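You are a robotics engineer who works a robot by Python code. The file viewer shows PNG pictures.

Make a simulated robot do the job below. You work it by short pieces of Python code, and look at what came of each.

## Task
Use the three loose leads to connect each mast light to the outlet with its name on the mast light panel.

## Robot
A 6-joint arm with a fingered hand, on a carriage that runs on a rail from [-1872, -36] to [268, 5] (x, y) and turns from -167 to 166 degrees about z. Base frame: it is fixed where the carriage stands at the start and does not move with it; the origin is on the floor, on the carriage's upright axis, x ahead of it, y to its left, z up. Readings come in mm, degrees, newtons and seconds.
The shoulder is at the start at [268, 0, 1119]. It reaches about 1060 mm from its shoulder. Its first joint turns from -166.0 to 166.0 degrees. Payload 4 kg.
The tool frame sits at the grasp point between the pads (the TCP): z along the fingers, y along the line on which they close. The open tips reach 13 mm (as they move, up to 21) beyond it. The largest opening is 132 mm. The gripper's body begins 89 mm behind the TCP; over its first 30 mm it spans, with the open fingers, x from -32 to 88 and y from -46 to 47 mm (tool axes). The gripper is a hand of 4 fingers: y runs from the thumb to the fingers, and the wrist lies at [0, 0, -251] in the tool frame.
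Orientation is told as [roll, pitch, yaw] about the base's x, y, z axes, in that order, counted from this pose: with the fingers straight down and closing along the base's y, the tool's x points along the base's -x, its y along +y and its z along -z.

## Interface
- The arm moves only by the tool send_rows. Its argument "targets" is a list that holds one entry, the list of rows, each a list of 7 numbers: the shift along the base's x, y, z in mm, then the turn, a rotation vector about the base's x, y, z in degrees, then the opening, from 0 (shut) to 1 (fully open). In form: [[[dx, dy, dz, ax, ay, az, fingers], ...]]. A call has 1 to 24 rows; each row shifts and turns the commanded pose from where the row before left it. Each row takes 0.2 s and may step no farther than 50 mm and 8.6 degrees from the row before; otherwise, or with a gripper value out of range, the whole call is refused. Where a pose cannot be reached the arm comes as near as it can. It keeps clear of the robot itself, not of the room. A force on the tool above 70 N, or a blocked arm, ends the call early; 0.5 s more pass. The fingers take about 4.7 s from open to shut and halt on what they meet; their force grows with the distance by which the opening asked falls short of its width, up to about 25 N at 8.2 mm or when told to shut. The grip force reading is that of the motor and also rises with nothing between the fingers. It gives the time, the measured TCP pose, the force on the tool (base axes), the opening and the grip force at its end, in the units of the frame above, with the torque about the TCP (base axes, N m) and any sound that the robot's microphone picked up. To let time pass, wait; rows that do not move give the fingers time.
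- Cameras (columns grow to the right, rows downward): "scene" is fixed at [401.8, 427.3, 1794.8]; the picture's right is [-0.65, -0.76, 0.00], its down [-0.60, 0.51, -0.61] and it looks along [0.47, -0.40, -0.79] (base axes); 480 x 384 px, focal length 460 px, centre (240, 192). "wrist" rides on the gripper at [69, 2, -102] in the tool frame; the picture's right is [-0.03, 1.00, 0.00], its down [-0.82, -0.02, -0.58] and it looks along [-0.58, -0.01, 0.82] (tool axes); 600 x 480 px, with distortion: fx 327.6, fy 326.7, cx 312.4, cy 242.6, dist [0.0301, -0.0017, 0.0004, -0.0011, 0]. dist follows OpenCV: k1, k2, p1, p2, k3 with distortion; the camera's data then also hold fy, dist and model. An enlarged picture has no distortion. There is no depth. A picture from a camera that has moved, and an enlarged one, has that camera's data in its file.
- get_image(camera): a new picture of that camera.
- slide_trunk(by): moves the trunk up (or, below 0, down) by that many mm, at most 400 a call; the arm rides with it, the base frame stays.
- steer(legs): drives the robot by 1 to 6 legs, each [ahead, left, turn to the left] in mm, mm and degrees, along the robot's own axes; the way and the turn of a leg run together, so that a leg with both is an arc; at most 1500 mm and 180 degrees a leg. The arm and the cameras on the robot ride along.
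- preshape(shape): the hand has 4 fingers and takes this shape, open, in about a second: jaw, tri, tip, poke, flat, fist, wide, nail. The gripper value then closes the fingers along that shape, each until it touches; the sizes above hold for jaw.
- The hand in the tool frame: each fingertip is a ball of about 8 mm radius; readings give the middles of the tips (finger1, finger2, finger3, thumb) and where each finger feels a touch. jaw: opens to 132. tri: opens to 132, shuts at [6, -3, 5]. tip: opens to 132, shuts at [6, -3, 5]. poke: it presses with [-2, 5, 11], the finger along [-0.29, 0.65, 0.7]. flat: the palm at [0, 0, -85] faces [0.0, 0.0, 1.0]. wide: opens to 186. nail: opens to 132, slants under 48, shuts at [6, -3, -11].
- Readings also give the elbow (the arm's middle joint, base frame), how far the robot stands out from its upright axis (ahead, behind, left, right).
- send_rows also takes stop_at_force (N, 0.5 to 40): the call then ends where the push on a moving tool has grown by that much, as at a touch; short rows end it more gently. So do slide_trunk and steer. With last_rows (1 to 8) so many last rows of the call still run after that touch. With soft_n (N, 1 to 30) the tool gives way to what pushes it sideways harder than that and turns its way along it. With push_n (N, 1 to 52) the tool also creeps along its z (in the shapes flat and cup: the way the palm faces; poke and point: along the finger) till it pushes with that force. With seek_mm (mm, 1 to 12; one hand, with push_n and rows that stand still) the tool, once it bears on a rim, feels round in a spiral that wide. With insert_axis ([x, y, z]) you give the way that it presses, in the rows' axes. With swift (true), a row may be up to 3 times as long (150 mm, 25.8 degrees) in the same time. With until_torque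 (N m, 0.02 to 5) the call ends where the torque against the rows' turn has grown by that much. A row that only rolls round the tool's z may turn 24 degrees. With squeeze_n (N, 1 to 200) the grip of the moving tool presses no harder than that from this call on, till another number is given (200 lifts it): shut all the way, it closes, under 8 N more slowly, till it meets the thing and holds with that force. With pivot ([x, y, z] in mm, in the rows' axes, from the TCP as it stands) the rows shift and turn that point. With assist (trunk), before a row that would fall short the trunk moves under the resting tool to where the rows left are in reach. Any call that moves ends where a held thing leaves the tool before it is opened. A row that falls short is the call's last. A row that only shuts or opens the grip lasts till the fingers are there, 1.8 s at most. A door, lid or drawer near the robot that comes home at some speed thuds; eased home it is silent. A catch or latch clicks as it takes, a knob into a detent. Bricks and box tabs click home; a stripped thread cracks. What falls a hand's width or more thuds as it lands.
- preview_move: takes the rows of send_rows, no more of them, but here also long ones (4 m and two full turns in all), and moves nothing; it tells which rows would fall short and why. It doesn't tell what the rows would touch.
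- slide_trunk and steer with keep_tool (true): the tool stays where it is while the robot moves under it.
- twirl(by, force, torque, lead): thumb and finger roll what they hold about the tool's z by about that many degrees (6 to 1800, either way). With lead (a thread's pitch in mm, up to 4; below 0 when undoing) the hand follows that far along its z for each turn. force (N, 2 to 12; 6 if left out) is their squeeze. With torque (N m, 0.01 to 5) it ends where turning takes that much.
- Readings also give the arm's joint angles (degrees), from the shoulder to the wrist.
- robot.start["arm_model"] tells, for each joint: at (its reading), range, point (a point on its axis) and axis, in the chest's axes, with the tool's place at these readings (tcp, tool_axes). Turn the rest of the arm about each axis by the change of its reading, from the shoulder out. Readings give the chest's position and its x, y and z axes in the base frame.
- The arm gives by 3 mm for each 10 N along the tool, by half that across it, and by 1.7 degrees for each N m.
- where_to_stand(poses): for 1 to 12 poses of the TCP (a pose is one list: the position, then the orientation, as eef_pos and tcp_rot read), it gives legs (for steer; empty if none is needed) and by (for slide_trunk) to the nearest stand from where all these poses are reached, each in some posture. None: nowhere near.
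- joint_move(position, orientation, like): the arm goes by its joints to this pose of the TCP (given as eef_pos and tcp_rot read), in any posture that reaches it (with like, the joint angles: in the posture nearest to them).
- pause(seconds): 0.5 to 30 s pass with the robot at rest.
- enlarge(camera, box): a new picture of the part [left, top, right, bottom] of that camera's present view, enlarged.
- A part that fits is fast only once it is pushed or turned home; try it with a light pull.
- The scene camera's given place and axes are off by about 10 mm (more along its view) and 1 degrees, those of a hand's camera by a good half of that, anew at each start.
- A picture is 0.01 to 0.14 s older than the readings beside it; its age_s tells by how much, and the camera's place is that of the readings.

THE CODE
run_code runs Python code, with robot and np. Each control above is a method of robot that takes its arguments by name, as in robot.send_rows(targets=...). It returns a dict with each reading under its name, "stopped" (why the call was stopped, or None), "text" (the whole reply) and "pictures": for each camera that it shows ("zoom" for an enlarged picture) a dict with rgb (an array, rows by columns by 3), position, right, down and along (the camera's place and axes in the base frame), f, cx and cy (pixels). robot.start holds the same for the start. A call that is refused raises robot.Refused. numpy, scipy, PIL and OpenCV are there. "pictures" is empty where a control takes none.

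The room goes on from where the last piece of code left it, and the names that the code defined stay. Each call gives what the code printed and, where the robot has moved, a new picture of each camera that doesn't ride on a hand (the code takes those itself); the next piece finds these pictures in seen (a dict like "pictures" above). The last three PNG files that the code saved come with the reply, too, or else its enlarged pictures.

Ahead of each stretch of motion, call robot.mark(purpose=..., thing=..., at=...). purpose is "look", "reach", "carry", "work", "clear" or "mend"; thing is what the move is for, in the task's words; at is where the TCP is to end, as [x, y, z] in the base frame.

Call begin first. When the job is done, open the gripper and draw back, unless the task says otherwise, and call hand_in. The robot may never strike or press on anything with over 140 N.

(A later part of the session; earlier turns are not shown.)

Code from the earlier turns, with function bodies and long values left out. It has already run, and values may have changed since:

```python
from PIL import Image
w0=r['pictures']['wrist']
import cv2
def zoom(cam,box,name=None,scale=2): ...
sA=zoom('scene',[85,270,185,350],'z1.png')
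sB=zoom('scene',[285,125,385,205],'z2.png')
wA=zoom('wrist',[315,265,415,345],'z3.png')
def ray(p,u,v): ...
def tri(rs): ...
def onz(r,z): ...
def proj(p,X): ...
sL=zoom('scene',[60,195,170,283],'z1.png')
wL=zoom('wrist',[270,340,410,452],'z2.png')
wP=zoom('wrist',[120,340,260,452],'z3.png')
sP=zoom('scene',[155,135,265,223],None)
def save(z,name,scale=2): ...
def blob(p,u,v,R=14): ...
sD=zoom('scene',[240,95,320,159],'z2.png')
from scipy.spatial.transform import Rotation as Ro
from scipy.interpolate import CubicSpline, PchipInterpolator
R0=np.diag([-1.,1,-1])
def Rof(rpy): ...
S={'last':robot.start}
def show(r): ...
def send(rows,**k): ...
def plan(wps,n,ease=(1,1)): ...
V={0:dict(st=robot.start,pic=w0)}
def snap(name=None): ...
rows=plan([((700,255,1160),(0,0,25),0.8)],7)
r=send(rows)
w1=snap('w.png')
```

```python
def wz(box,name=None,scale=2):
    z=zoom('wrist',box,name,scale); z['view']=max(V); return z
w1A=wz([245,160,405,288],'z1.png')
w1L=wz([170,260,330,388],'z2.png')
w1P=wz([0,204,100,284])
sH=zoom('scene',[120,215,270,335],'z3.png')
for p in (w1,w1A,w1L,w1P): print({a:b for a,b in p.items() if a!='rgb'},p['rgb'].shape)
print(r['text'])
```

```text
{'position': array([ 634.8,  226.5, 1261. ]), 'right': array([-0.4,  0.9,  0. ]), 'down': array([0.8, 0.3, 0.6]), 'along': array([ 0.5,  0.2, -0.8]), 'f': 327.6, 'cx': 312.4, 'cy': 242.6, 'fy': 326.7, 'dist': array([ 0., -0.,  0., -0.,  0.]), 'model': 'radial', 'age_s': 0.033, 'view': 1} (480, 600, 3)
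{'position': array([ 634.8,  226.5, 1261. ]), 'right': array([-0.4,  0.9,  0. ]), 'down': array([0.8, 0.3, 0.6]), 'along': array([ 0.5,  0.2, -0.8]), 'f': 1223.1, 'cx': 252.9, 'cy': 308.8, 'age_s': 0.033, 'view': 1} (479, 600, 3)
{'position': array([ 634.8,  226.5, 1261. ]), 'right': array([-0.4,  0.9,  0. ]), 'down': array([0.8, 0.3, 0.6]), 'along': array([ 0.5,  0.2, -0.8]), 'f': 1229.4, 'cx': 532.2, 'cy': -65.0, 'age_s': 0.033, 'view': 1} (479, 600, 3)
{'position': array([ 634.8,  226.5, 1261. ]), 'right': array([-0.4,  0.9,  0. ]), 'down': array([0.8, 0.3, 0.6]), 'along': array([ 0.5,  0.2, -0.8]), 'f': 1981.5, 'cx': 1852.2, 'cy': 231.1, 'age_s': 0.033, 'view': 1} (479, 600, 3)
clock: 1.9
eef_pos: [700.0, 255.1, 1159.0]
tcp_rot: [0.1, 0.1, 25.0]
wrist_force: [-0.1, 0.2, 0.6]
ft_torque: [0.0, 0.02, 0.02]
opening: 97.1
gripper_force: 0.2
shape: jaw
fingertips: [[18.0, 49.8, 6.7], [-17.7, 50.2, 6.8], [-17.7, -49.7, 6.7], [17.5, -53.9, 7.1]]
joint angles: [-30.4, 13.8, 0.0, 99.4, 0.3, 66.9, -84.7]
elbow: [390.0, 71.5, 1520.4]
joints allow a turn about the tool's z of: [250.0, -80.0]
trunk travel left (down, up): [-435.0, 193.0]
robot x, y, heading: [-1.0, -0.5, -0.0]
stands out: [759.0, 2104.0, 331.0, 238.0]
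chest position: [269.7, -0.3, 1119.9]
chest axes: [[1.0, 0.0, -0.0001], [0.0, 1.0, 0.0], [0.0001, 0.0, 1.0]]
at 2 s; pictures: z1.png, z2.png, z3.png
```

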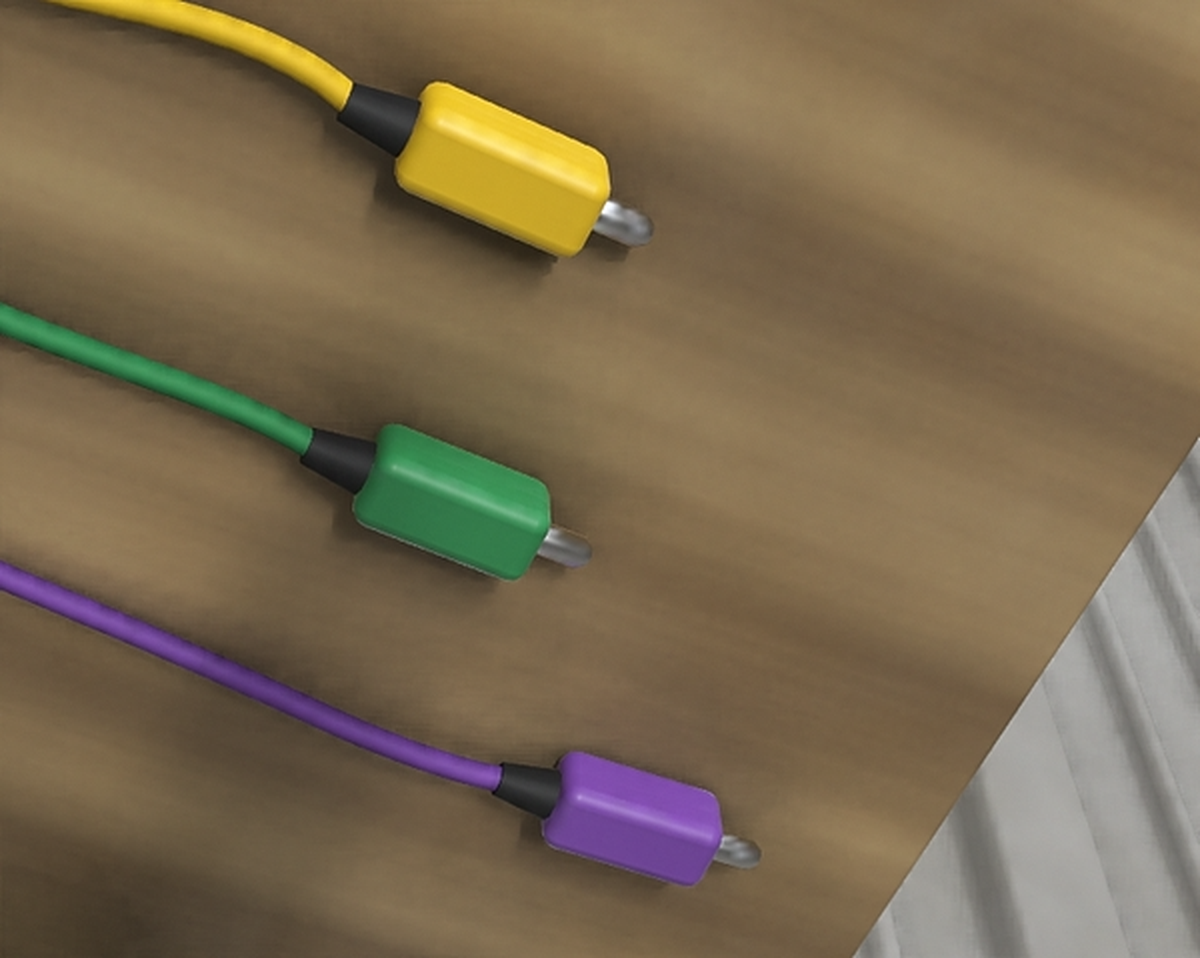

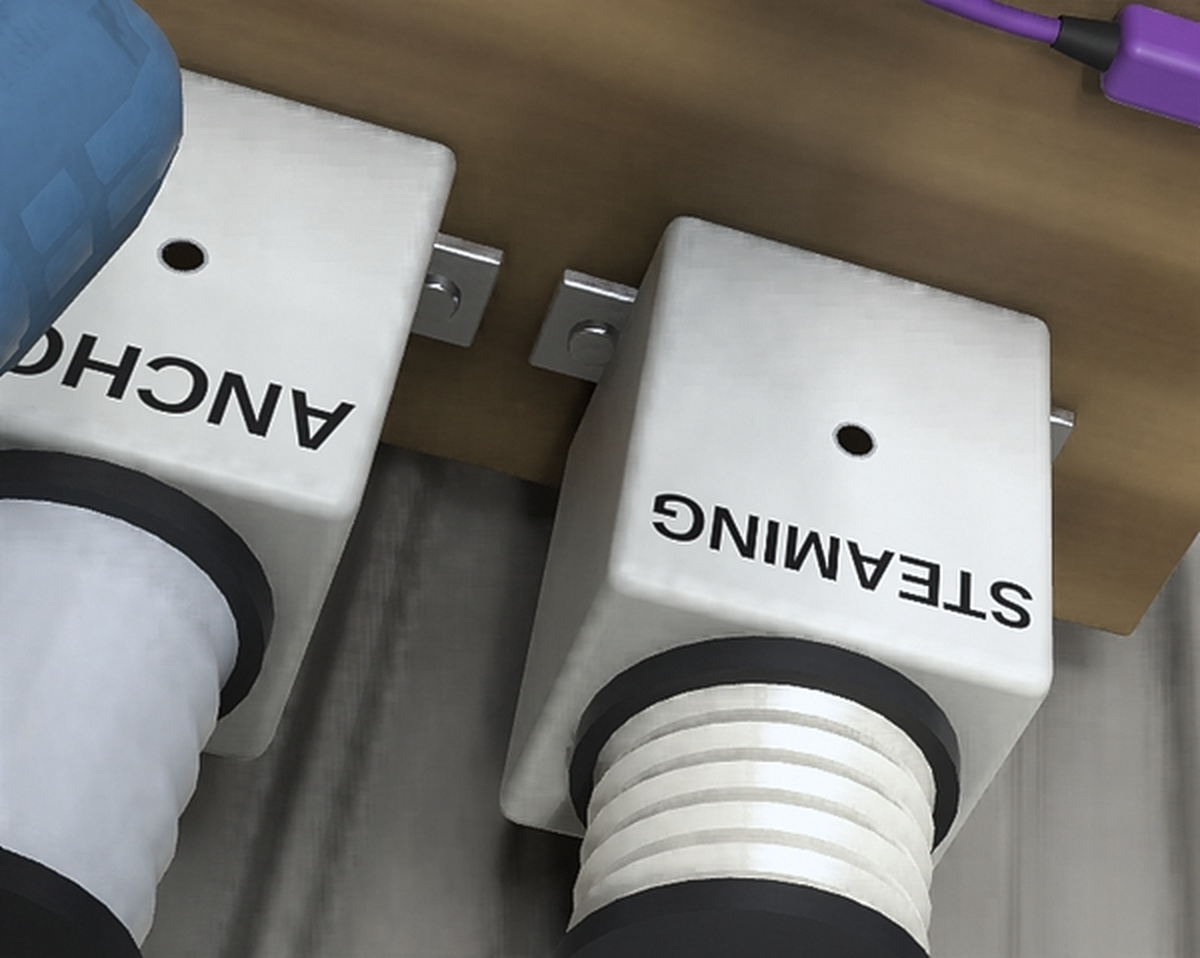

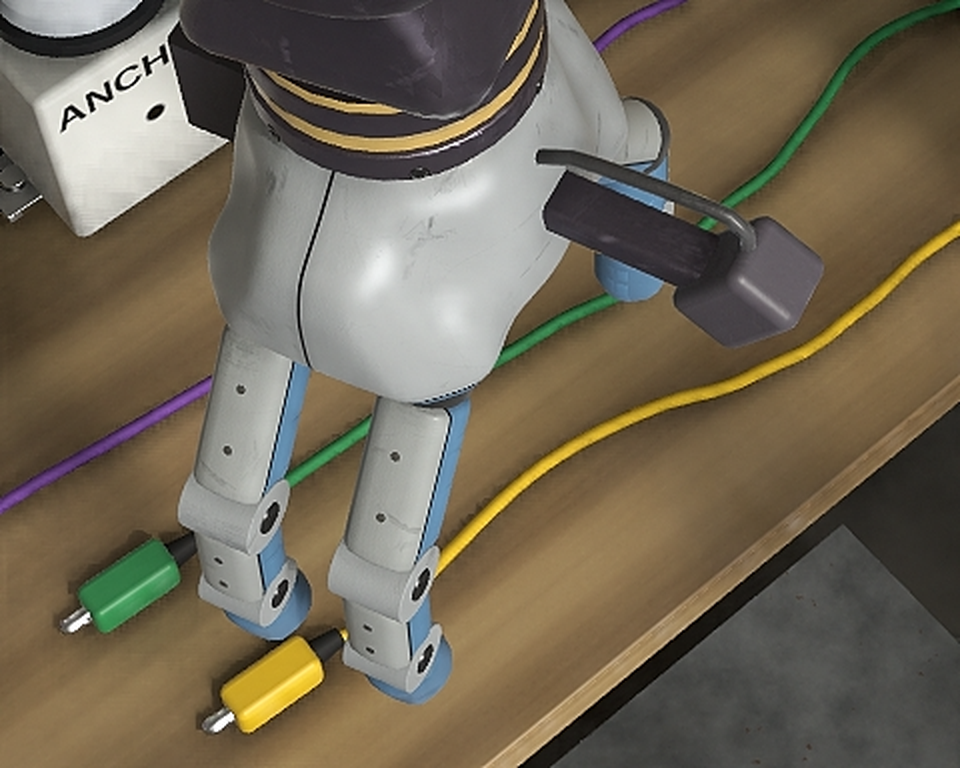

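```python
from scipy.optimize import least_squares
from scipy import ndimage as ndi
def score(rgb,col):
    a=cv2.GaussianBlur(rgb.astype(np.float32),(0,0),0.7);R,G,B=a[...,0],a[...,1],a[...,2]
    s=R+G+B+1
    if col=='y': return ((R+G)/2-B)/s-0.265
    if col=='g': return np.minimum((G-R)/s-0.09,(G-B)/s-0.03)
    if col=='p': return np.minimum((B-G)/s-0.05,(R-G)/s-0.02)
def mask_body(p,col,uv,rad):
    sc=cv2.resize(score(p['rgb'],col),None,fx=3,fy=3,interpolation=cv2.INTER_CUBIC)
    br=cv2.resize(p['rgb'].max(2).astype(np.float32),None,fx=3,fy=3,interpolation=cv2.INTER_CUBIC)
    m=((sc>0)&(br>(75 if col=='y' else 40))).astype(np.uint8)
    k=int(rad*3)|1
    m=cv2.morphologyEx(m,cv2.MORPH_OPEN,cv2.getStructuringElement(cv2.MORPH_ELLIPSE,(k,k)))
    m=cv2.morphologyEx(m,cv2.MORPH_CLOSE,cv2.getStructuringElement(cv2.MORPH_ELLIPSE,(31,31)))
    lab,n=ndi.label(m)
    ys,xs=np.nonzero(m); i=np.argmin((xs-uv[0]*3)**2+(ys-uv[1]*3)**2)
    m=(lab==lab[ys[i],xs[i]]).astype(np.uint8)
    c=max(cv2.findContours(m,cv2.RETR_EXTERNAL,cv2.CHAIN_APPROX_NONE)[0],key=len)
    h=cv2.convexHull(c)[:,0,:]
    return (h+0.5)/3-0.5
def supports(p,h,N=24):
    xy=(h+PIX-[p['cx'],p['cy']])/p['f']
    a=np.arange(N)*2*np.pi/N; D=np.c_[np.cos(a),np.sin(a)]
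    s=(xy@D.T).max(0)
    n=np.c_[D,-s]; return n/np.linalg.norm(n,axis=1)[:,None]
PIX=0.5
def camM(p): 
    M=np.c_[p['right'],p['down'],p['along']]; U,_,Vt=np.linalg.svd(M); return U@Vt
def corr(p,cw,cs,dv=None):
    M=camM(p);o=np.array(p['position'],float)
    c=cw if 'view' in p else cs
    o=o+M@c[:3]; M=M@Ro.from_rotvec(c[3:6],degrees=True).as_matrix()
    if dv is not None:
        o=o+dv[:3]; M=Ro.from_rotvec(dv[3:],degrees=True).as_matrix()@M
    return o,M
PT=[];SIL=[]
def addpt(name,p,u,v,R=14,auto=True,sig=0.15):
    if auto: u,v=blob(p,u,v,R)[:2]
    d=np.array([(u+PIX-p['cx'])/p['f'],(v+PIX-p['cy'])/p['f'],1]);PT.append((name,p,d/np.linalg.norm(d),sig))
dbg=[]
def addsil(name,p,uv,rad=5):
    h=mask_body(p,name[0],uv,rad);SIL.append((name,p,supports(p,h)))
    im=cv2.resize(p['rgb'],None,fx=3,fy=3,interpolation=cv2.INTER_CUBIC)
    H=((h+.5)*3-.5).round().astype(np.int32);cv2.polylines(im,[H],True,(255,0,0),1)
    c=H.mean(0).astype(int);R=int(np.ptp(H,axis=0).max()*0.7)
    dbg.append(np.array(Image.fromarray(im).crop((c[0]-R,c[1]-R,c[0]+R,c[1]+R)).resize((400,400))))
def sheet(name,cols=3):
    L=dbg+[np.zeros((400,400,3),np.uint8)]*(-len(dbg)%cols)
    Image.fromarray(np.vstack([np.hstack(L[i:i+cols]) for i in range(0,len(L),cols)])).save(name);dbg.clear()
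addpt('LS',sL,162,300);addpt('LA',sL,368,164);addpt('LS',wL,421,149);addpt('LA',wL,135,158)
addpt('PD',sP,158,289,10);addpt('PA',sP,259,222,10);addpt('PS',sP,355,158,10);addpt('LD',sD,266,266)
addpt('PD',wP,459,170);addpt('PA',wP,291,175);addpt('PS',wP,124,180)
addpt('LS',w1L,427,220,18);addpt('LA',w1L,91,128,18)
for n,p,uv in [('pL',sA,(92,172)),('gL',sA,(265,175)),('yL',sA,(372,250)),('pR',sB,(135,130)),('gR',sB,(302,194)),('yR',sB,(378,260)),
  ('yL',wA,(207,120)),('gL',wA,(256,272)),('pL',wA,(437,386)),('yL',w1A,(252,85)),('gL',w1A,(226,251)),('pL',w1A,(317,409))]: addsil(n,p,uv)
sheet('z1.png');save(w1P,'z2.png',1)
```

```text
at 2 s; pictures: z1.png, z2.png
```

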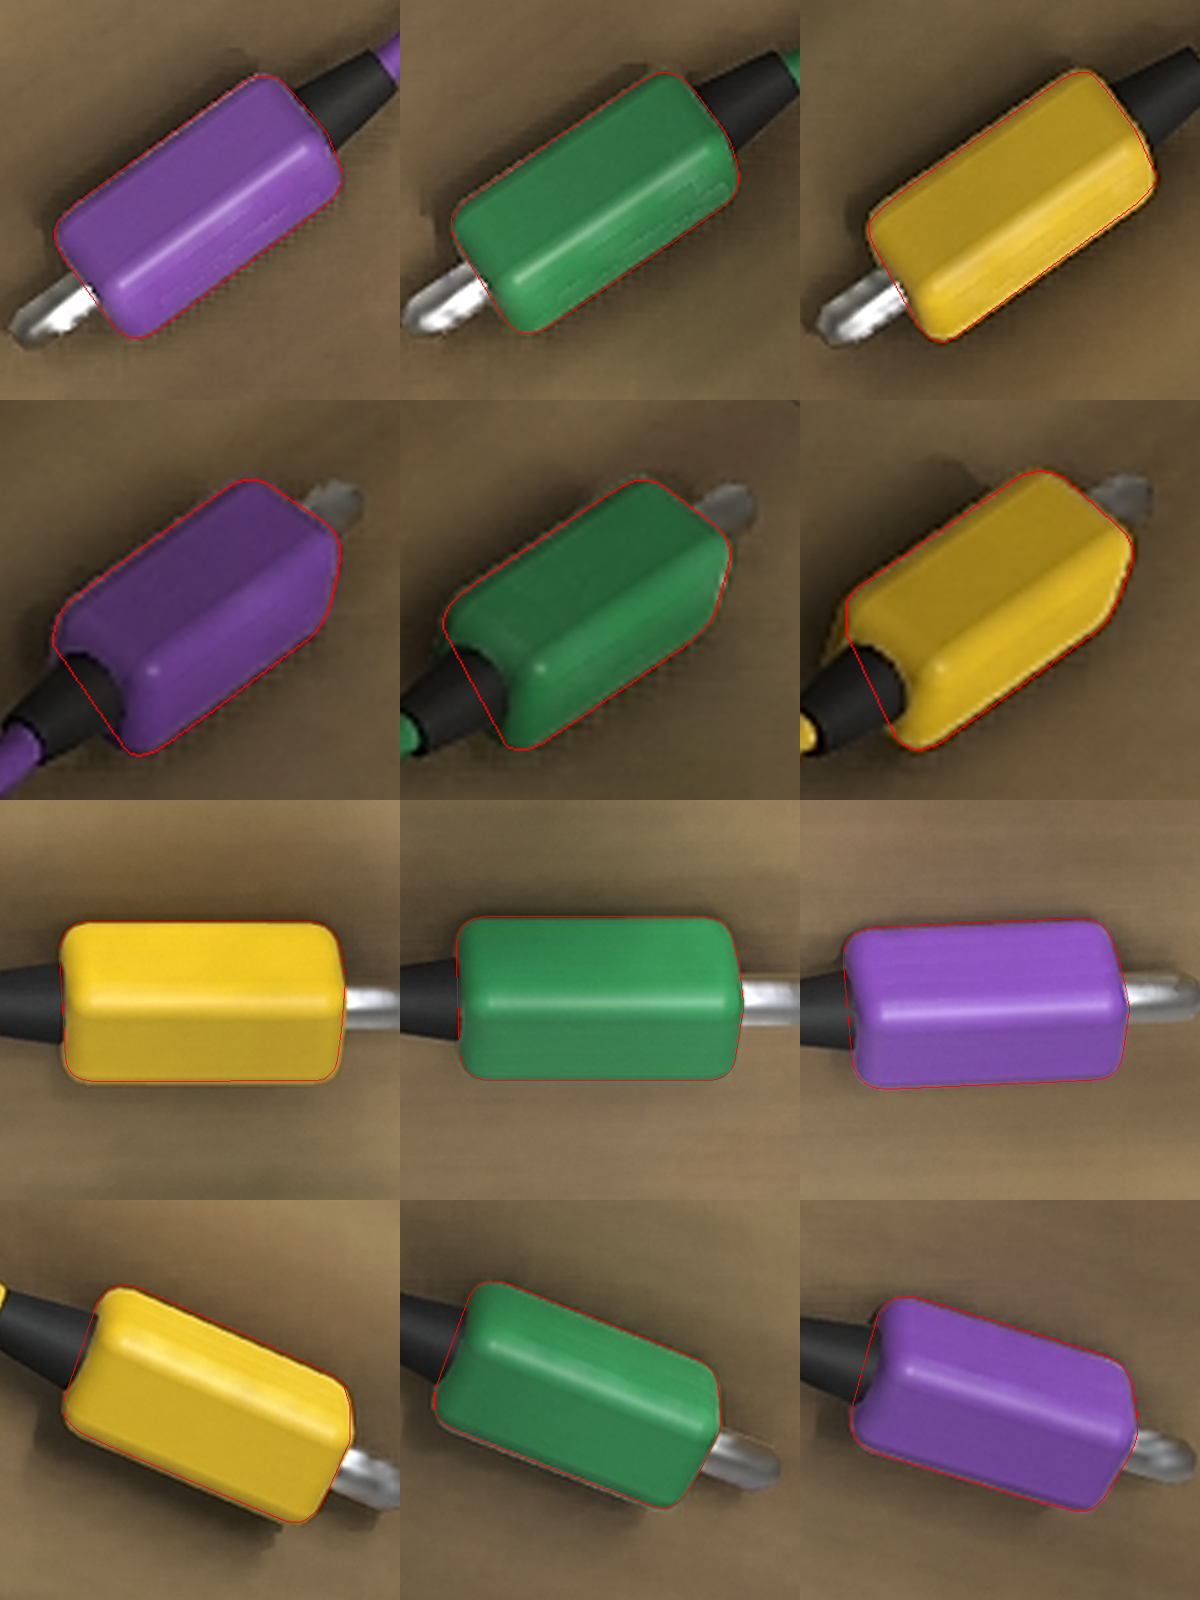

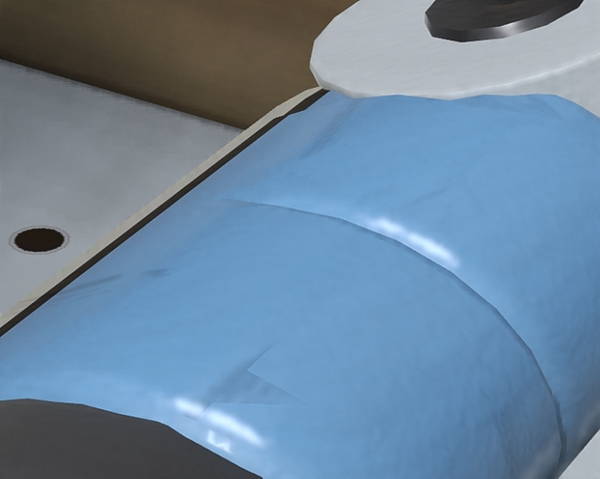

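```python
addpt('PD',w1P,38.5,239.5,auto=False,sig=0.25)
E=dict(cw=np.zeros(6),cs=np.zeros(6),dim=np.array([32,14,14,2.5]),zp=np.array([910.]),
 LS=np.array([954,335,960.]),LA=np.array([950,219,960.]),PD=np.array([950,85,960.]),PA=np.array([950,10,960.]),PS=np.array([950,-65,960.]),LD=np.array([950,-260,960.]),
 pL=np.array([890,370,90.]),gL=np.array([840,315,90.]),yL=np.array([785,300,90.]),pR=np.array([890,-340,-90.]),gR=np.array([820,-380,-90.]),yR=np.array([770,-380,-90.]))
EXTRA=[]
def silres(n,o,M,c,A,dim):
    nw=n@M.T
    return nw@(c-o)+np.abs(nw@A)@(dim[:3]/2-dim[3])+dim[3]
def BA(verbose=True):
    for x in PT+SIL:
        if 'view' in x[1]: E.setdefault('v%d'%x[1]['view'],np.zeros(6))
    keys=list(E);ix=np.cumsum([0]+[len(E[k]) for k in keys])
    un=lambda x:{k:x[ix[i]:ix[i+1]] for i,k in enumerate(keys)}
    x0=np.concatenate([E[k] for k in keys])
    def res(x,rep=False):
        e=un(x);out=[];cache={}
        def cam(p):
            k=p.get('view','s')
            if k not in cache: cache[k]=corr(p,e['cw'],e['cs'],e.get('v%s'%k))
            return cache[k]
        for name,p,d,sig in PT:
            o,M=cam(p);q=np.cross(M@d,e[name]-o);out.append(q/sig)
            if rep: print(name,p.get('view','s'),round(np.linalg.norm(q),2),end='; ')
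        for name,p,n in SIL:
            o,M=cam(p);g=e[name];A=Rof([0,0,g[2]]).as_matrix()
            q=silres(n,o,M,np.r_[g[:2],e['zp']],A,e['dim'])
            if rep: print(name,p.get('view','s'),round(np.median(abs(q)),2),end='; ')
            out.append(np.sign(q)*np.sqrt(np.log1p((q/0.4)**2)))
        out.append(e['cw']/[4,4,5,.6,.6,.6]);out.append(e['cs']/[8,8,14,1,1,1])
        for k in keys:
            if k[0]=='v': out.append(e[k]/[.25,.25,.25,.08,.08,.08])
        out.append((e['PD']+e['PS']-2*e['PA'])/.1)
        out.append([(e['PD'][2]-e['PS'][2])/.1,(e['LS'][2]-e['LA'][2])/3,(e['LD'][2]-e['LA'][2])/3])
        for f in EXTRA: out.append(np.atleast_1d(f(e)))
        out.append((x-x0)*1e-3)
        return np.concatenate(out)
    s=least_squares(res,x0,method='lm',max_nfev=20000)
    E.update({k:v.copy() for k,v in un(s.x).items()})
    sd=un(np.sqrt(np.diag(np.linalg.inv(s.jac.T@s.jac))))
    if verbose:
        res(s.x,True);print('\ncost',s.cost)
        with np.printoptions(precision=2):
            for k in keys:
                if k[0]!='v' or verbose>1: print(k,E[k],'+-',sd[k])
BA(2)
```

```text
LS s 0.65; LA s 1.11; LS 0 2.57; LA 0 2.59; PD s 1.57; PA s 0.07; PS s 0.92; LD s 0.0; PD 0 1.36; PA 0 0.25; PS 0 1.31; LS 1 2.69; LA 1 3.48; PD 1 3.31; pL s 8.28; gL s 11.62; yL s 14.36; pR s 0.09; gR s 0.2; yR s 0.16; yL 0 5.61; gL 0 1.62; pL 0 1.69; yL 1 0.08; gL 1 0.16; pL 1 0.39; 
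cost 1774.288722991565
cw [67.33 23.65 -1.39 -5.8   3.55  0.9 ] +- [3.21 3.25 4.06 0.19 0.3  0.36]
cs [ 22.18  37.25 142.43  -3.06  -3.64   7.4 ] +- [5.08 5.79 4.46 0.5  0.5  0.38]
dim [18.21  8.58  8.39  2.4 ] +- [0.35 0.41 0.64 0.51]
zp [1093.86] +- [4.72]
LS [ 798.61  370.29 1141.18] +- [3.18 3.12 4.6 ]
LA [ 780.18  301.83 1151.2 ] +- [3.36 3.47 4.61]
PD [ 764.49  227.71 1158.43] +- [3.66 3.94 4.66]
PA [ 760.06  191.26 1158.55] +- [3.85 4.19 4.66]
PS [ 755.64  154.87 1158.69] +- [4.06 4.45 4.66]
LD [ 747.43   65.5  1151.2 ] +- [5.  5.5 5.5]
pL [785.05 401.53 277.24] +- [3.01 2.92 2.05]
gL [752.43 365.1  -92.41] +- [2.96 3.01 1.78]
yL [717.78 353.96  86.61] +- [2.83 2.99 1.44]
pR [730.9   22.27  85.22] +- [5.02 5.6  1.59]
gR [674.61   8.63  82.28] +- [4.91 5.63 1.6 ]
yR [640.9   14.02  82.3 ] +- [4.78 5.54 1.54]
v0 [ 0.6  -0.01 -0.33 -0.36  0.15 -0.38] +- [0.25 0.25 0.25 0.08 0.07 0.08]
v1 [-0.58  0.03  0.38  0.49 -0.06  0.4 ] +- [0.25 0.25 0.25 0.07 0.08 0.08]
at 2 s; pictures: none, as the robot has not moved
```

```python
def E0():
  return dict(cw=np.zeros(6),cs=np.zeros(6),dim=np.array([32,14,14,2.5]),zp=np.array([910.]),
 LS=np.array([954,335,960.]),LA=np.array([950,219,960.]),PD=np.array([950,85,960.]),PA=np.array([950,10,960.]),PS=np.array([950,-65,960.]),LD=np.array([950,-260,960.]),
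 pL=np.array([890,370,90.]),gL=np.array([840,315,90.]),yL=np.array([785,300,90.]),pR=np.array([890,-340,-90.]),gR=np.array([820,-380,-90.]),yR=np.array([770,-380,-90.]))
E=E0()
def BA(verbose=True,robust=True):
    for x in PT+SIL:
        if 'view' in x[1]: E.setdefault('v%d'%x[1]['view'],np.zeros(6))
    keys=list(E);ix=np.cumsum([0]+[len(E[k]) for k in keys])
    un=lambda x:{k:x[ix[i]:ix[i+1]] for i,k in enumerate(keys)}
    x0=np.concatenate([E[k] for k in keys]);e0=un(x0.copy())
    def res(x,rep=False):
        e=un(x);out=[];cache={}
        def cam(p):
            k=p.get('view','s')
            if k not in cache: cache[k]=corr(p,e['cw'],e['cs'],e.get('v%s'%k))
            return cache[k]
        for name,p,d,sig in PT:
            o,M=cam(p);w=(e[name]-o)@M;q=(w/np.linalg.norm(w)-d)*np.linalg.norm(e0[name]-p['position']);out.append(q/sig)
            if rep: print(name,p.get('view','s'),round(np.linalg.norm(q),2),end='; ')
        for name,p,n in SIL:
            o,M=cam(p);g=e[name];a=np.radians(g[2]);A=np.array([[np.cos(a),-np.sin(a),0],[np.sin(a),np.cos(a),0],[0,0,1]]);c=np.r_[g[:2],e['zp']]
            q=silres(n,o,M,c,A,e['dim'])*np.linalg.norm(np.r_[e0[name][:2],e0['zp']]-p['position'])/np.linalg.norm(c-o)
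            if rep: print(name,p.get('view','s'),round(np.median(abs(q)),2),end='; ')
            out.append(np.sign(q)*np.sqrt(np.log1p((q/0.4)**2)) if robust else q/.8)
        out.append(e['cw']/[4,4,5,.6,.6,.6]);out.append(e['cs']/[8,8,14,1,1,1])
        for k in keys:
            if k[0]=='v': out.append(e[k]/[.25,.25,.25,.08,.08,.08])
        out.append((e['PD']+e['PS']-2*e['PA'])/.1)
        out.append([(e['PD'][2]-e['PS'][2])/.1,(e['LS'][2]-e['LA'][2])/3,(e['LD'][2]-e['LA'][2])/3])
        for f in EXTRA: out.append(np.atleast_1d(f(e)))
        out.append((x-x0)*1e-2)
        return np.concatenate(out)
    s=least_squares(res,x0,method='trf',max_nfev=60)
    E.update({k:v.copy() for k,v in un(s.x).items()})
    sd=un(np.sqrt(np.diag(np.linalg.inv(s.jac.T@s.jac))))
    if verbose:
        res(s.x,True);print('\ncost',s.cost)
        with np.printoptions(precision=2):
            for k in keys:
                if k[0]!='v' or verbose>1: print(k,E[k],'+-',sd[k])
BA(0,False);BA(2)
```

```text
LS s 0.63; LA s 1.19; LS 0 2.42; LA 0 2.86; PD s 2.0; PA s 0.1; PS s 1.09; LD s 0.0; PD 0 1.43; PA 0 0.19; PS 0 1.6; LS 1 2.47; LA 1 4.07; PD 1 5.65; pL s 9.7; gL s 12.88; yL s 8.61; pR s 0.14; gR s 0.21; yR s 0.16; yL 0 0.91; gL 0 1.88; pL 0 1.98; yL 1 8.62; gL 1 0.49; pL 1 0.58; 
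cost 2002.9707116742472
cw [ 9.75  6.33 -5.96 -6.65  3.74  0.94] +- [3.34 3.35 4.13 0.18 0.28 0.34]
cs [ 72.83   0.44 103.96  -2.28  -4.02   7.61] +- [5.28 6.1  4.58 0.46 0.45 0.36]
dim [21.15  9.98 10.03  2.92] +- [0.37 0.42 0.69 0.52]
zp [1057.56] +- [4.78]
LS [ 841.46  325.81 1112.13] +- [3.41 3.36 4.64]
LA [ 821.48  245.1  1121.96] +- [3.65 3.74 4.65]
PD [ 803.54  157.92 1129.52] +- [4.01 4.24 4.71]
PA [ 798.14  115.07 1129.67] +- [4.24 4.53 4.71]
PS [ 792.76   72.28 1129.81] +- [4.48 4.83 4.71]
LD [ 783.    -32.57 1121.95] +- [5.49 5.95 5.53]
pL [824.34 361.79  96.85] +- [3.29 3.14 2.06]
gL [785.05 319.28  95.66] +- [3.21 3.23 2.04]
yL [730.49 304.76  95.25] +- [3.07 3.18 2.94]
pR [762.86 -81.67 -94.94] +- [5.52 6.15 1.35]
gR [696.59 -97.02 -97.96] +- [5.38 6.19 1.3 ]
yR [656.98 -90.32 -97.83] +- [5.23 6.1  1.24]
v0 [-0.05  0.09 -0.02 -0.3   0.16 -0.42] +- [0.25 0.25 0.25 0.08 0.07 0.08]
v1 [ 0.08 -0.02  0.05  0.45 -0.11  0.45] +- [0.25 0.25 0.25 0.07 0.08 0.08]
at 2 s; pictures: none, as the robot has not moved
```

```python
def rays(name,views):
    return [(np.array(p['position'],float),camM(p)@d) for n,p,d,s in PT if n==name and p.get('view','s') in views]
for n in ('LS','LA','PD'):
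    print(n,tri(rays(n,(0,1))),tri(rays(n,(0,'s'))),tri(rays(n,(1,'s'))))
for n,a,b in [('purple',(760,857),(1044,765)),('green',(590,556),(690,547)),('yellow',(651,235),(603,242))]:
    print(n,tri([ray(w1A,a[0]/2,a[1]/2),ray(wA,b[0]/2,b[1]/2)]))
print(tri([ray(w1,872/2,343/2),ray(w0,435,247)]))
with np.printoptions(precision=4):
  for p in (w0,wL,w1,w1L,sL,sP,sD,sA,sB): print(p['position'],p['right'],p['down'],p['along'],p['f'],p['cx'],p['cy'])
for n,p,d,s in PT:
    base={0:w0,1:w1,'s':robot.start['pictures']['scene']}[p.get('view','s')]
    print(n,p.get('view','s'),proj(base,p['position']+500*camM(p)@d))
```

```text
LS (array([938.6, 320.3, 977.2]), [1.81, 1.81]) (array([953.7, 335.3, 958.6]), [14.89, 14.89]) (array([968.5, 340. , 939.1]), [10.76, 10.76])
LA (array([943.2, 207.1, 975.6]), [2.06, 2.06]) (array([947.2, 219.4, 966.7]), [15.66, 15.66]) (array([960.8, 219. , 950. ]), [13.13, 13.13])
PD (array([ 819.2,  108.9, 1073.7]), [18.01, 18.01]) (array([937.8,  96.7, 977.8]), [15.84, 15.84]) (array([ 826.1,  138.8, 1109.6]), [34.58, 34.58])
purple (array([871.2, 377.6, 937.7]), [2.02, 2.02])
green (array([826.8, 324.7, 936.7]), [1.98, 1.98])
yellow (array([773. , 309.8, 934.6]), [2.08, 2.08])
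(array([710.8, 405.7, 924.9]), [2.09, 2.09])
[ 430.7  237.3 1303.1] [ 0.0248  0.9997 -0.0031] [ 0.8163 -0.0185  0.5774] [ 0.5772 -0.0169 -0.8165] 327.6 312.4 242.6
[ 430.7  237.3 1303.1] [ 0.0248  0.9997 -0.0031] [ 0.8163 -0.0185  0.5774] [ 0.5772 -0.0169 -0.8165] 1410.2 181.7 -416.2
[ 634.8  226.5 1261. ] [-0.3992  0.9169  0.0047] [0.7504 0.3238 0.5762] [ 0.5268  0.2336 -0.8173] 327.6 312.4 242.6
[ 634.8  226.5 1261. ] [-0.3992  0.9169  0.0047] [0.7504 0.3238 0.5762] [ 0.5268  0.2336 -0.8173] 1229.4 532.2 -65.0
[ 401.8  427.3 1794.8] [-0.6489 -0.7609  0.    ] [-0.6002  0.5118 -0.6147] [ 0.4677 -0.3988 -0.7888] 2008.2 785.5 -13.1
[ 401.8  427.3 1794.8] [-0.6489 -0.7609  0.    ] [-0.6002  0.5118 -0.6147] [ 0.4677 -0.3988 -0.7888] 2008.2 370.9 248.7
[ 401.8  427.3 1794.8] [-0.6489 -0.7609  0.    ] [-0.6002  0.5118 -0.6147] [ 0.4677 -0.3988 -0.7888] 2761.3 0.0 582.0
[ 401.8  427.3 1794.8] [-0.6489 -0.7609  0.    ] [-0.6002  0.5118 -0.6147] [ 0.4677 -0.3988 -0.7888] 2209.0 744.0 -374.4
[ 401.8  427.3 1794.8] [-0.6489 -0.7609  0.    ] [-0.6002  0.5118 -0.6147] [ 0.4677 -0.3988 -0.7888] 2209.0 -216.0 321.6
LS s [ 97.2 263.8]
LA s [144.3 232.6]
LS 0 [368.4 374.5]
LA 0 [301.5 376.4]
PD s [191.2 201.4]
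PA s [214.4 185.9]
PS s [236.4 171.3]
LD s [284.5 139.4]
PD 0 [227.9 379. ]
PA 0 [188.5 380.5]
PS 0 [148.9 382.2]
LS 1 [284.4 318.6]
LA 1 [194.3 294.2]
PD 1 [  4.5 244.2]
at 2 s; pictures: none, as the robot has not moved
```

```python
for n,X in (('PD',[943,85,976]),('PA',[943,15,976]),('PS',[943,-55,976])): print(n,proj(w1,X))
PT[-1]=('PA',)+PT[-1][1:]
E=E0();BA(0,False);BA(2)
```

```text
PD [ 78.7 262.1]
PA [  2.7 241.3]
PS [-83.6 217.9]
LS s 0.04; LA s 0.05; LS 0 0.06; LA 0 0.05; PD s 0.03; PA s 0.04; PS s 0.04; LD s 0.0; PD 0 0.04; PA 0 0.03; PS 0 0.04; LS 1 0.02; LA 1 0.02; PA 1 0.1; pL s 0.1; gL s 0.05; yL s 0.09; pR s 0.09; gR s 0.08; yR s 0.09; yL 0 0.08; gL 0 0.05; pL 0 0.11; yL 1 0.11; gL 1 0.04; pL 1 0.13; 
cost 35.91630442989095
cw [ 2.9  -1.26 -0.44  0.65  0.44  0.01] +- [3.32 3.34 4.12 0.18 0.25 0.33]
cs [ 4.68 -5.39  4.89  0.43  0.76 -0.43] +- [3.94 5.25 4.79 0.29 0.3  0.32]
dim [29.59 13.82 13.87  2.93] +- [0.3  0.28 0.42 0.32]
zp [931.24] +- [5.06]
LS [937.14 327.02 968.85] +- [3.88 3.76 4.96]
LA [939.37 212.64 969.09] +- [4.35 4.33 4.97]
PD [941.91  86.24 969.41] +- [4.96 5.06 5.03]
PA [943.44  18.45 969.41] +- [5.34 5.49 5.03]
PS [944.96 -49.35 969.41] +- [5.73 5.94 5.03]
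LD [ 948.64 -211.25  969.09] +- [7.03 7.51 5.8 ]
pL [868.06 360.06  92.37] +- [3.45 3.34 0.67]
gL [821.13 306.3   88.54] +- [3.4  3.43 0.63]
yL [765.91 290.74  88.38] +- [3.22 3.35 0.63]
pR [ 893.07 -263.98  -87.8 ] +- [6.92 7.53 0.9 ]
gR [ 805.69 -298.33  -91.42] +- [6.8  7.62 0.88]
yR [ 749.73 -294.02  -91.65] +- [6.61 7.49 0.88]
v0 [ 0.01  0.02  0.05  0.06 -0.05 -0.01] +- [0.25 0.25 0.24 0.07 0.07 0.06]
v1 [-0.01 -0.01 -0.05 -0.07  0.03  0.02] +- [0.25 0.25 0.24 0.07 0.07 0.06]
at 2 s; pictures: none, as the robot has not moved
```

```python
robot.mark(purpose='reach',thing='left plug of the yellow lead',at=[765,272,938])
r=send(plan([((750,268,1080),(0,0,70),0.52),((765.4,272,1005),(0,0,88.4),0.36)],12))
w2=snap('w.png')
def cproj(p,X):
    o,M=corr(p,E['cw'],E['cs']);q=dict(p);q.update(position=o,right=M[:,0],down=M[:,1],along=M[:,2]);return proj(q,X)
def wzat(X,w,name=None,scale=2):
    u,v=cproj(V[max(V)]['pic'],X);h=w*0.8
    u=np.clip(u,w/2,600-w/2);v=np.clip(v,h/2,480-h/2)
    return wz([int(u-w/2),int(v-h/2),int(u-w/2)+int(w),int(v-h/2)+int(h)],name,scale)
SC=robot.start['pictures']['scene']
def szat(X,w,name=None,scale=2):
    u,v=cproj(SC,X);h=w*0.8
    u=np.clip(u,w/2,480-w/2);v=np.clip(v,h/2,384-h/2)
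    return zoom('scene',[int(u-w/2),int(v-h/2),int(u-w/2)+int(w),int(v-h/2)+int(h)],name,scale)
def P3(n): return np.r_[E[n][:2],E['zp']]
w2y=wzat(P3('yL'),140,'z1.png');w2g=wzat(P3('gL'),140);w2p=wzat(P3('pL'),140)
```

```text
max step 24.5 6.8
{'stopped': None, 'clock': 4.9, 'eef_pos': [763.6, 271.8, 1004.3], 'tcp_rot': [-0.3, 0.1, 88.1], 'wrist_force': [0.0, -0.2, -0.5], 'ft_torque': [-0.02, -0.01, 0.03], 'opening': 39.5, 'gripper_force': 0.1, 'fingertips': [[17.4, 22.8, 2.7], [-17.6, 23.2, 3.0], [-18.1, -21.3, 2.6], [17.8, -26.3, 4.2]]}
  > joints allow a turn about the tool's z of: [320.0, -20.0]
view 2
at 5 s; pictures: scene, w.png, z1.png
```

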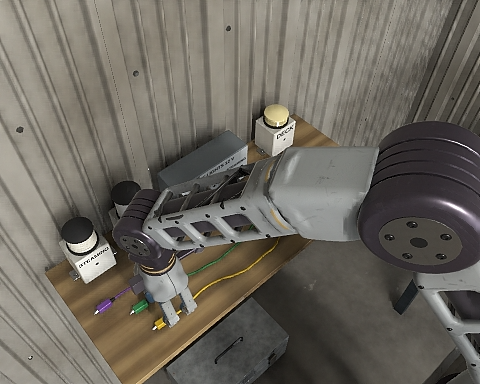

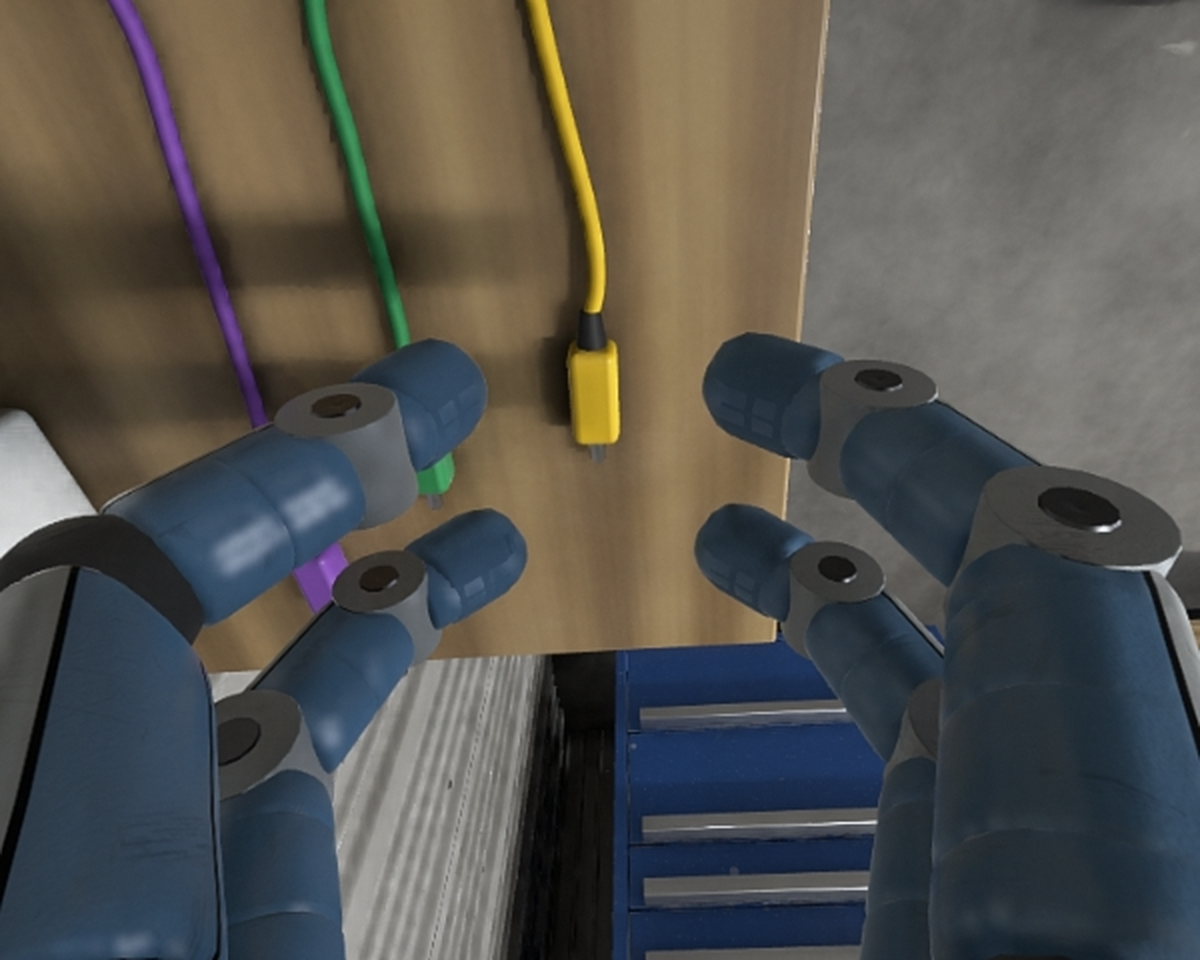

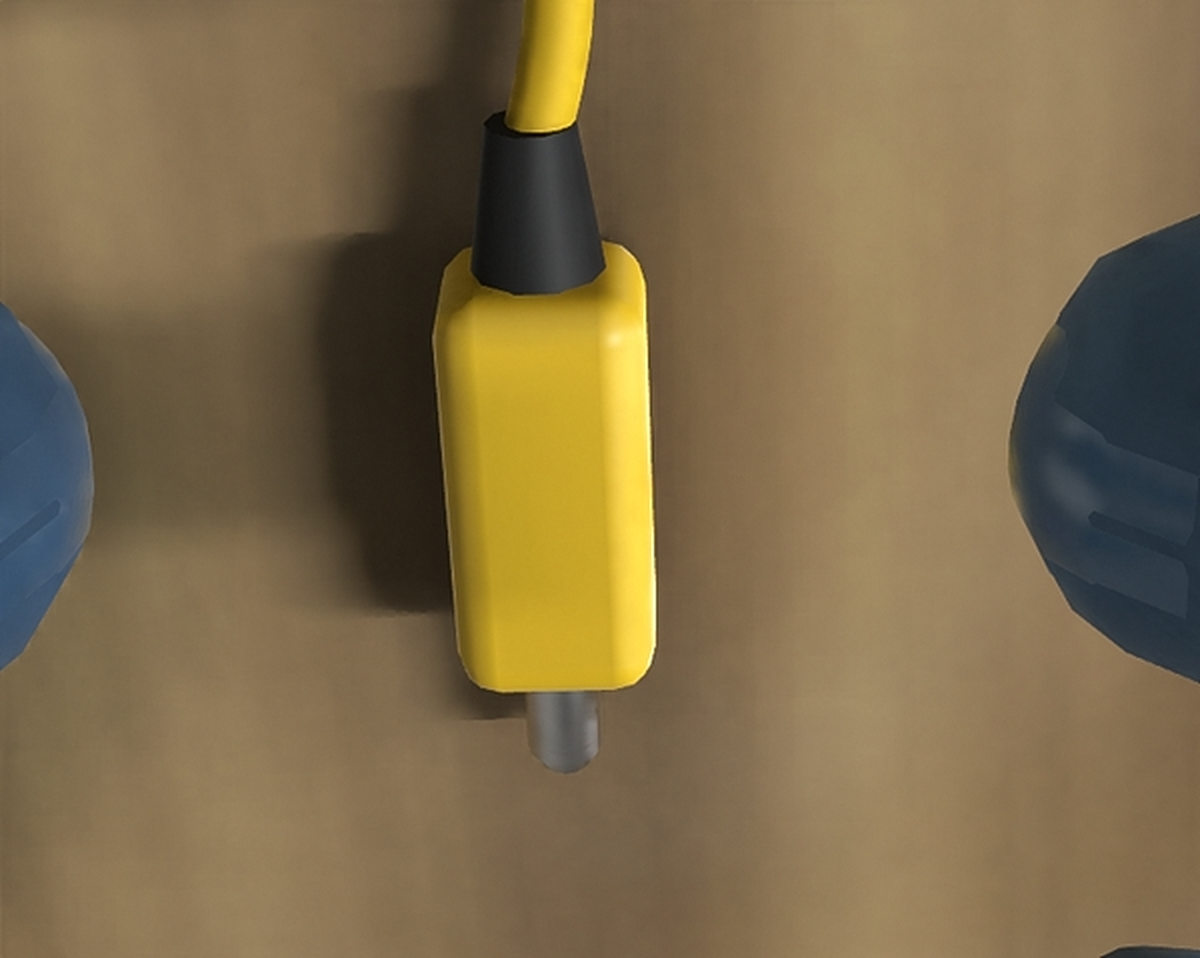

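```python
addsil('yL',w2y,(272,240),4)
def toolT(st): return np.array(st['eef_pos']),Rof(st['tcp_rot']).as_matrix()@R0
def tip_pts(k,dirs):
    p=V[k]['pic'];st=V[k]['st'];t,R=toolT(st)
    a=p['rgb'].astype(np.float32);sc=(a[...,2]-a[...,0])/(a.sum(2)+1)
    out=[];im=cv2.resize(p['rgb'],None,fx=3,fy=3,interpolation=cv2.INTER_CUBIC)
    for i,f in enumerate(st['fingertips']):
        if dirs[i] is None: continue
        X=t+R@f;c=cproj(p,X)-PIX
        for ang in np.radians(dirs[i]+np.arange(-75,76,15)):
            s=np.arange(8,45,.25);u=c[0]+s*np.cos(ang);v=c[1]+s*np.sin(ang)
            q=ndi.map_coordinates(sc,[v,u],order=1);j=np.argmax(q<0.055)
            if j==0: continue
            o,d=ray(p,u[j]+PIX,v[j]+PIX);out.append((i,X,camM(p).T@d))
            cv2.circle(im,(int(u[j]*3+1),int(v[j]*3+1)),2,(255,0,0),-1)
        cv2.circle(im,(int(c[0]*3+1),int(c[1]*3+1)),3,(255,255,0),-1)
    return out,im[400:1000]
TP={};ims=[]
for k,dirs in ((0,[-150,-135,-45,-30]),(1,[-165,-145,-35,-30]),(2,[-175,-160,-25,-20])):
    TP[k],im=tip_pts(k,dirs);ims.append(im)
Image.fromarray(np.vstack(ims)).resize((1400,1400)).save('z1.png')
BA(2)
def tipres(e):
    out=[]
    for k,L in TP.items():
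        o,M=corr(V[k]['pic'],e['cw'],e['cs'])
        X=np.array([x[1] for x in L]);D=np.array([x[2] for x in L])@M.T;I=np.array([x[0] for x in L])
        out.append(np.linalg.norm(np.cross(X-o,D),axis=1)-np.where(I==3,e['rt'][1],e['rt'][0]))
    return np.concatenate(out)
s=least_squares(lambda x:np.r_[tipres(dict(cw=x[:6],cs=E['cs'],rt=x[6:])),(x[3:6]-E['cw'][3:])/.3],np.r_[E['cw'],8,8])
print(np.round(s.x,2).tolist(),s.fun.std())
```

```text
LS s 0.03; LA s 0.05; LS 0 0.06; LA 0 0.03; PD s 0.03; PA s 0.04; PS s 0.04; LD s 0.0; PD 0 0.04; PA 0 0.04; PS 0 0.04; LS 1 0.03; LA 1 0.02; PA 1 0.12; pL s 0.12; gL s 0.06; yL s 0.08; pR s 0.08; gR s 0.09; yR s 0.11; yL 0 0.08; gL 0 0.04; pL 0 0.12; yL 1 0.12; gL 1 0.03; pL 1 0.15; yL 2 0.11; 
cost 38.77876519422636
cw [ 2.98  1.32  2.01  0.61  0.67 -0.32] +- [1.05 2.65 3.61 0.17 0.2  0.21]
cs [ 4.24 -5.68  6.33  0.49  0.46 -0.71] +- [3.42 4.99 4.26 0.28 0.22 0.24]
dim [29.54 13.7  13.88  2.86] +- [0.23 0.25 0.4  0.3 ]
zp [930.77] +- [4.41]
LS [940.16 330.61 968.44] +- [1.35 1.46 4.43]
LA [943.19 216.22 968.66] +- [1.48 1.58 4.46]
PD [946.58  89.83 968.99] +- [1.87 1.81 4.55]
PA [948.57  22.05 968.99] +- [2.07 1.98 4.55]
PS [950.56 -45.73 968.99] +- [2.31 2.18 4.55]
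LD [ 955.34 -207.59  968.67] +- [3.55 3.6  5.37]
pL [870.87 363.19  92.79] +- [1.15 1.2  0.61]
gL [824.27 309.09  88.97] +- [0.94 1.07 0.55]
yL [769.13 293.14  88.63] +- [0.76 0.92 0.49]
pR [ 900.17 -260.66  -87.48] +- [3.02 3.03 0.86]
gR [ 812.97 -295.51  -91.12] +- [3.01 2.99 0.83]
yR [ 756.95 -291.54  -91.32] +- [2.92 2.89 0.83]
v0 [-0.05  0.04  0.05  0.07 -0.02 -0.01] +- [0.25 0.25 0.24 0.07 0.07 0.06]
v1 [ 0.09 -0.03 -0.11 -0.08  0.01  0.01] +- [0.24 0.25 0.24 0.07 0.07 0.06]
v2 [-0.04 -0.01  0.06  0.01  0.01  0.01] +- [0.25 0.25 0.25 0.08 0.08 0.08]
[2.72, 0.24, 1.82, 0.75, 0.81, -0.17, 6.01, 6.63] 1.5945837247047794
at 5 s; pictures: z1.png
```

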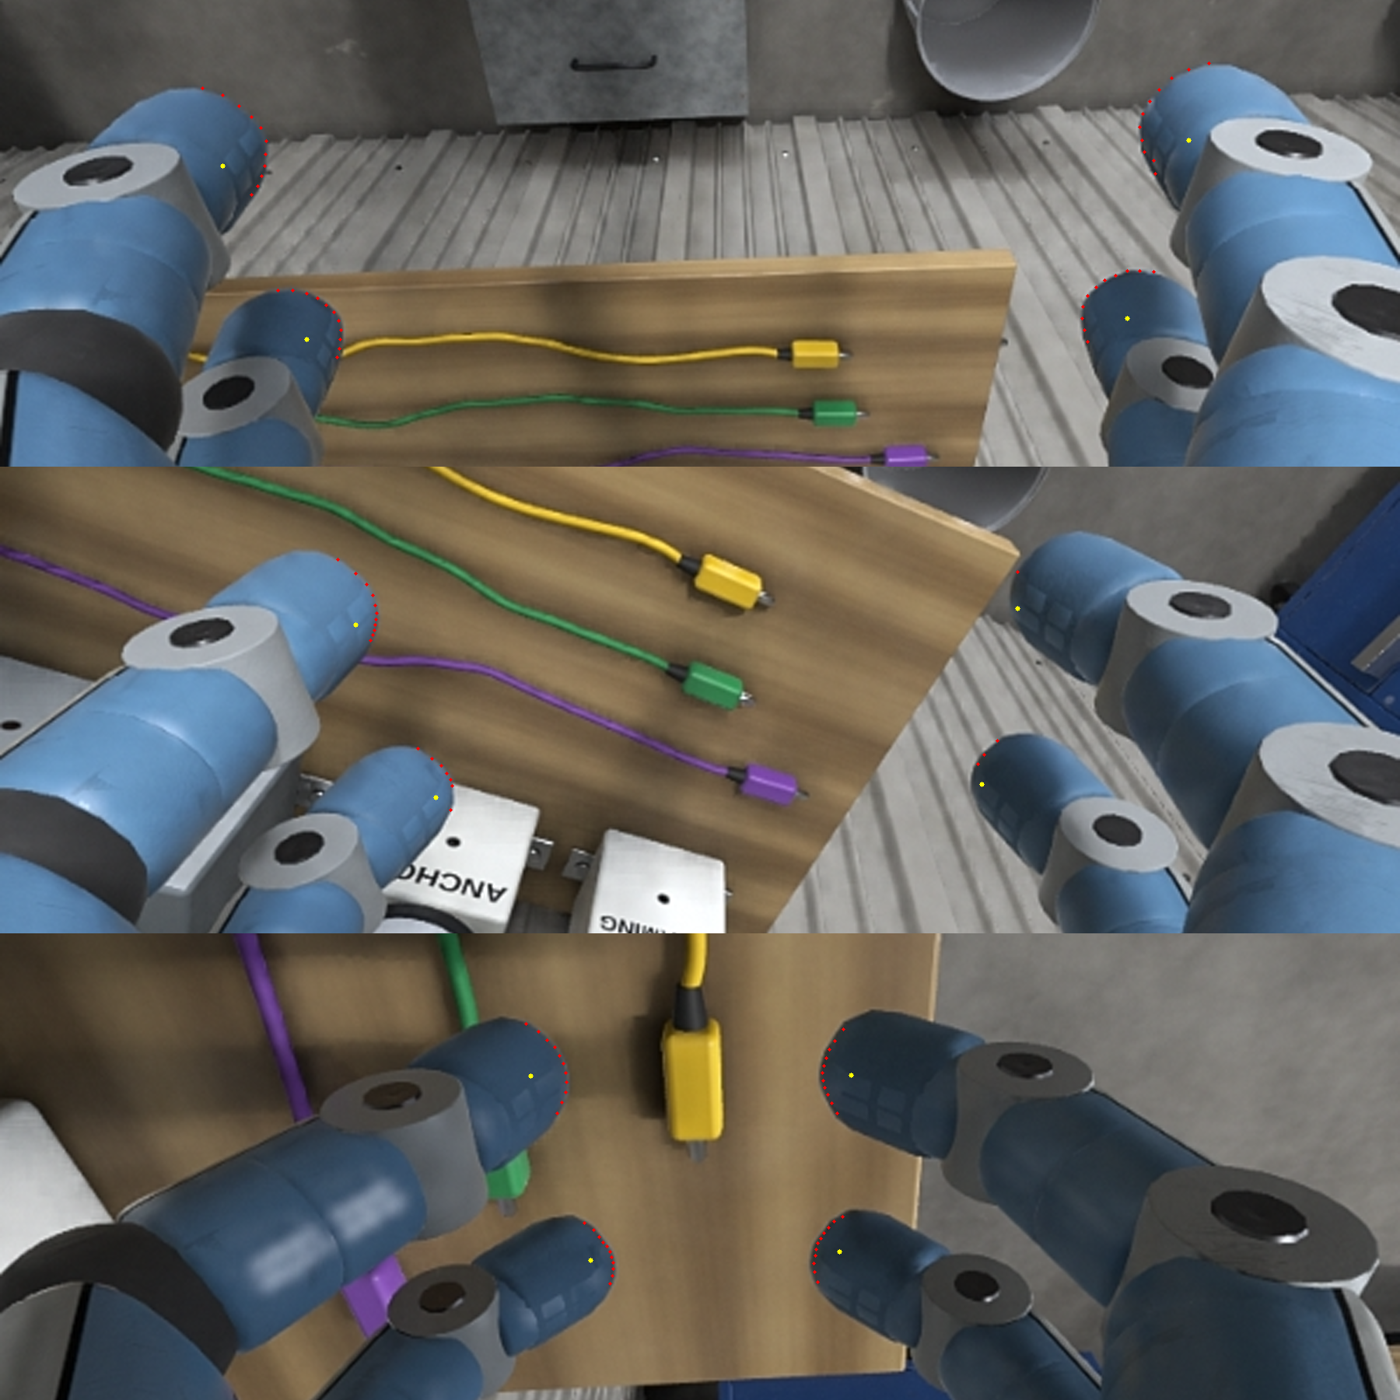

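```python
q=robot.preview_move(targets=[[[0,0,0,0,0,0,0.36]]]);print(q)
q=robot.get_image(camera='wrist');print({k:v for k,v in q.items() if k!='pictures'},q['pictures']['wrist']['position'],w2['position'],w2y['position'])
for k in V:
    t,R=toolT(V[k]['st']);p=V[k]['pic']
    with np.printoptions(precision=4): print(R.T@(p['position']-t),(R.T@camM(p)).T.ravel())
szat([765,272,1030],100,'z1.png');
```

```text
{'stopped': None, 'text': 'every row is in reach\nfingertips at the last pose, as now bent (base frame): [[737.0, 255.0, 1001.0], [738.0, 291.0, 1001.0], [792.0, 289.0, 1001.0], [793.0, 253.0, 1000.0]]', 'every row is in reach': '', 'fingertips at the last pose, as now bent (base frame)': [[737.0, 255.0, 1001.0], [738.0, 291.0, 1001.0], [792.0, 289.0, 1001.0], [793.0, 253.0, 1000.0]], 'pictures': {}}
{'stopped': None, 'text': 'taken', 'taken': ''} [ 759.3  203.2 1107.5] [ 759.3  203.2 1107.5] [ 759.3  203.2 1107.5]
[  71.0202    1.2243 -101.9241] [-0.0266  0.9996  0.0032 -0.8172 -0.0199 -0.576  -0.5757 -0.0179  0.8175]
[  71.3561    1.8121 -101.8726] [-0.0257  0.9997 -0.003  -0.8159 -0.0227 -0.5777 -0.5776 -0.0124  0.8163]
[  68.8849    1.4834 -103.0891] [-0.0256  0.9997 -0.0011 -0.8151 -0.0215 -0.5789 -0.5787 -0.0139  0.8154]
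at 5 s; pictures: scene, z1.png
```

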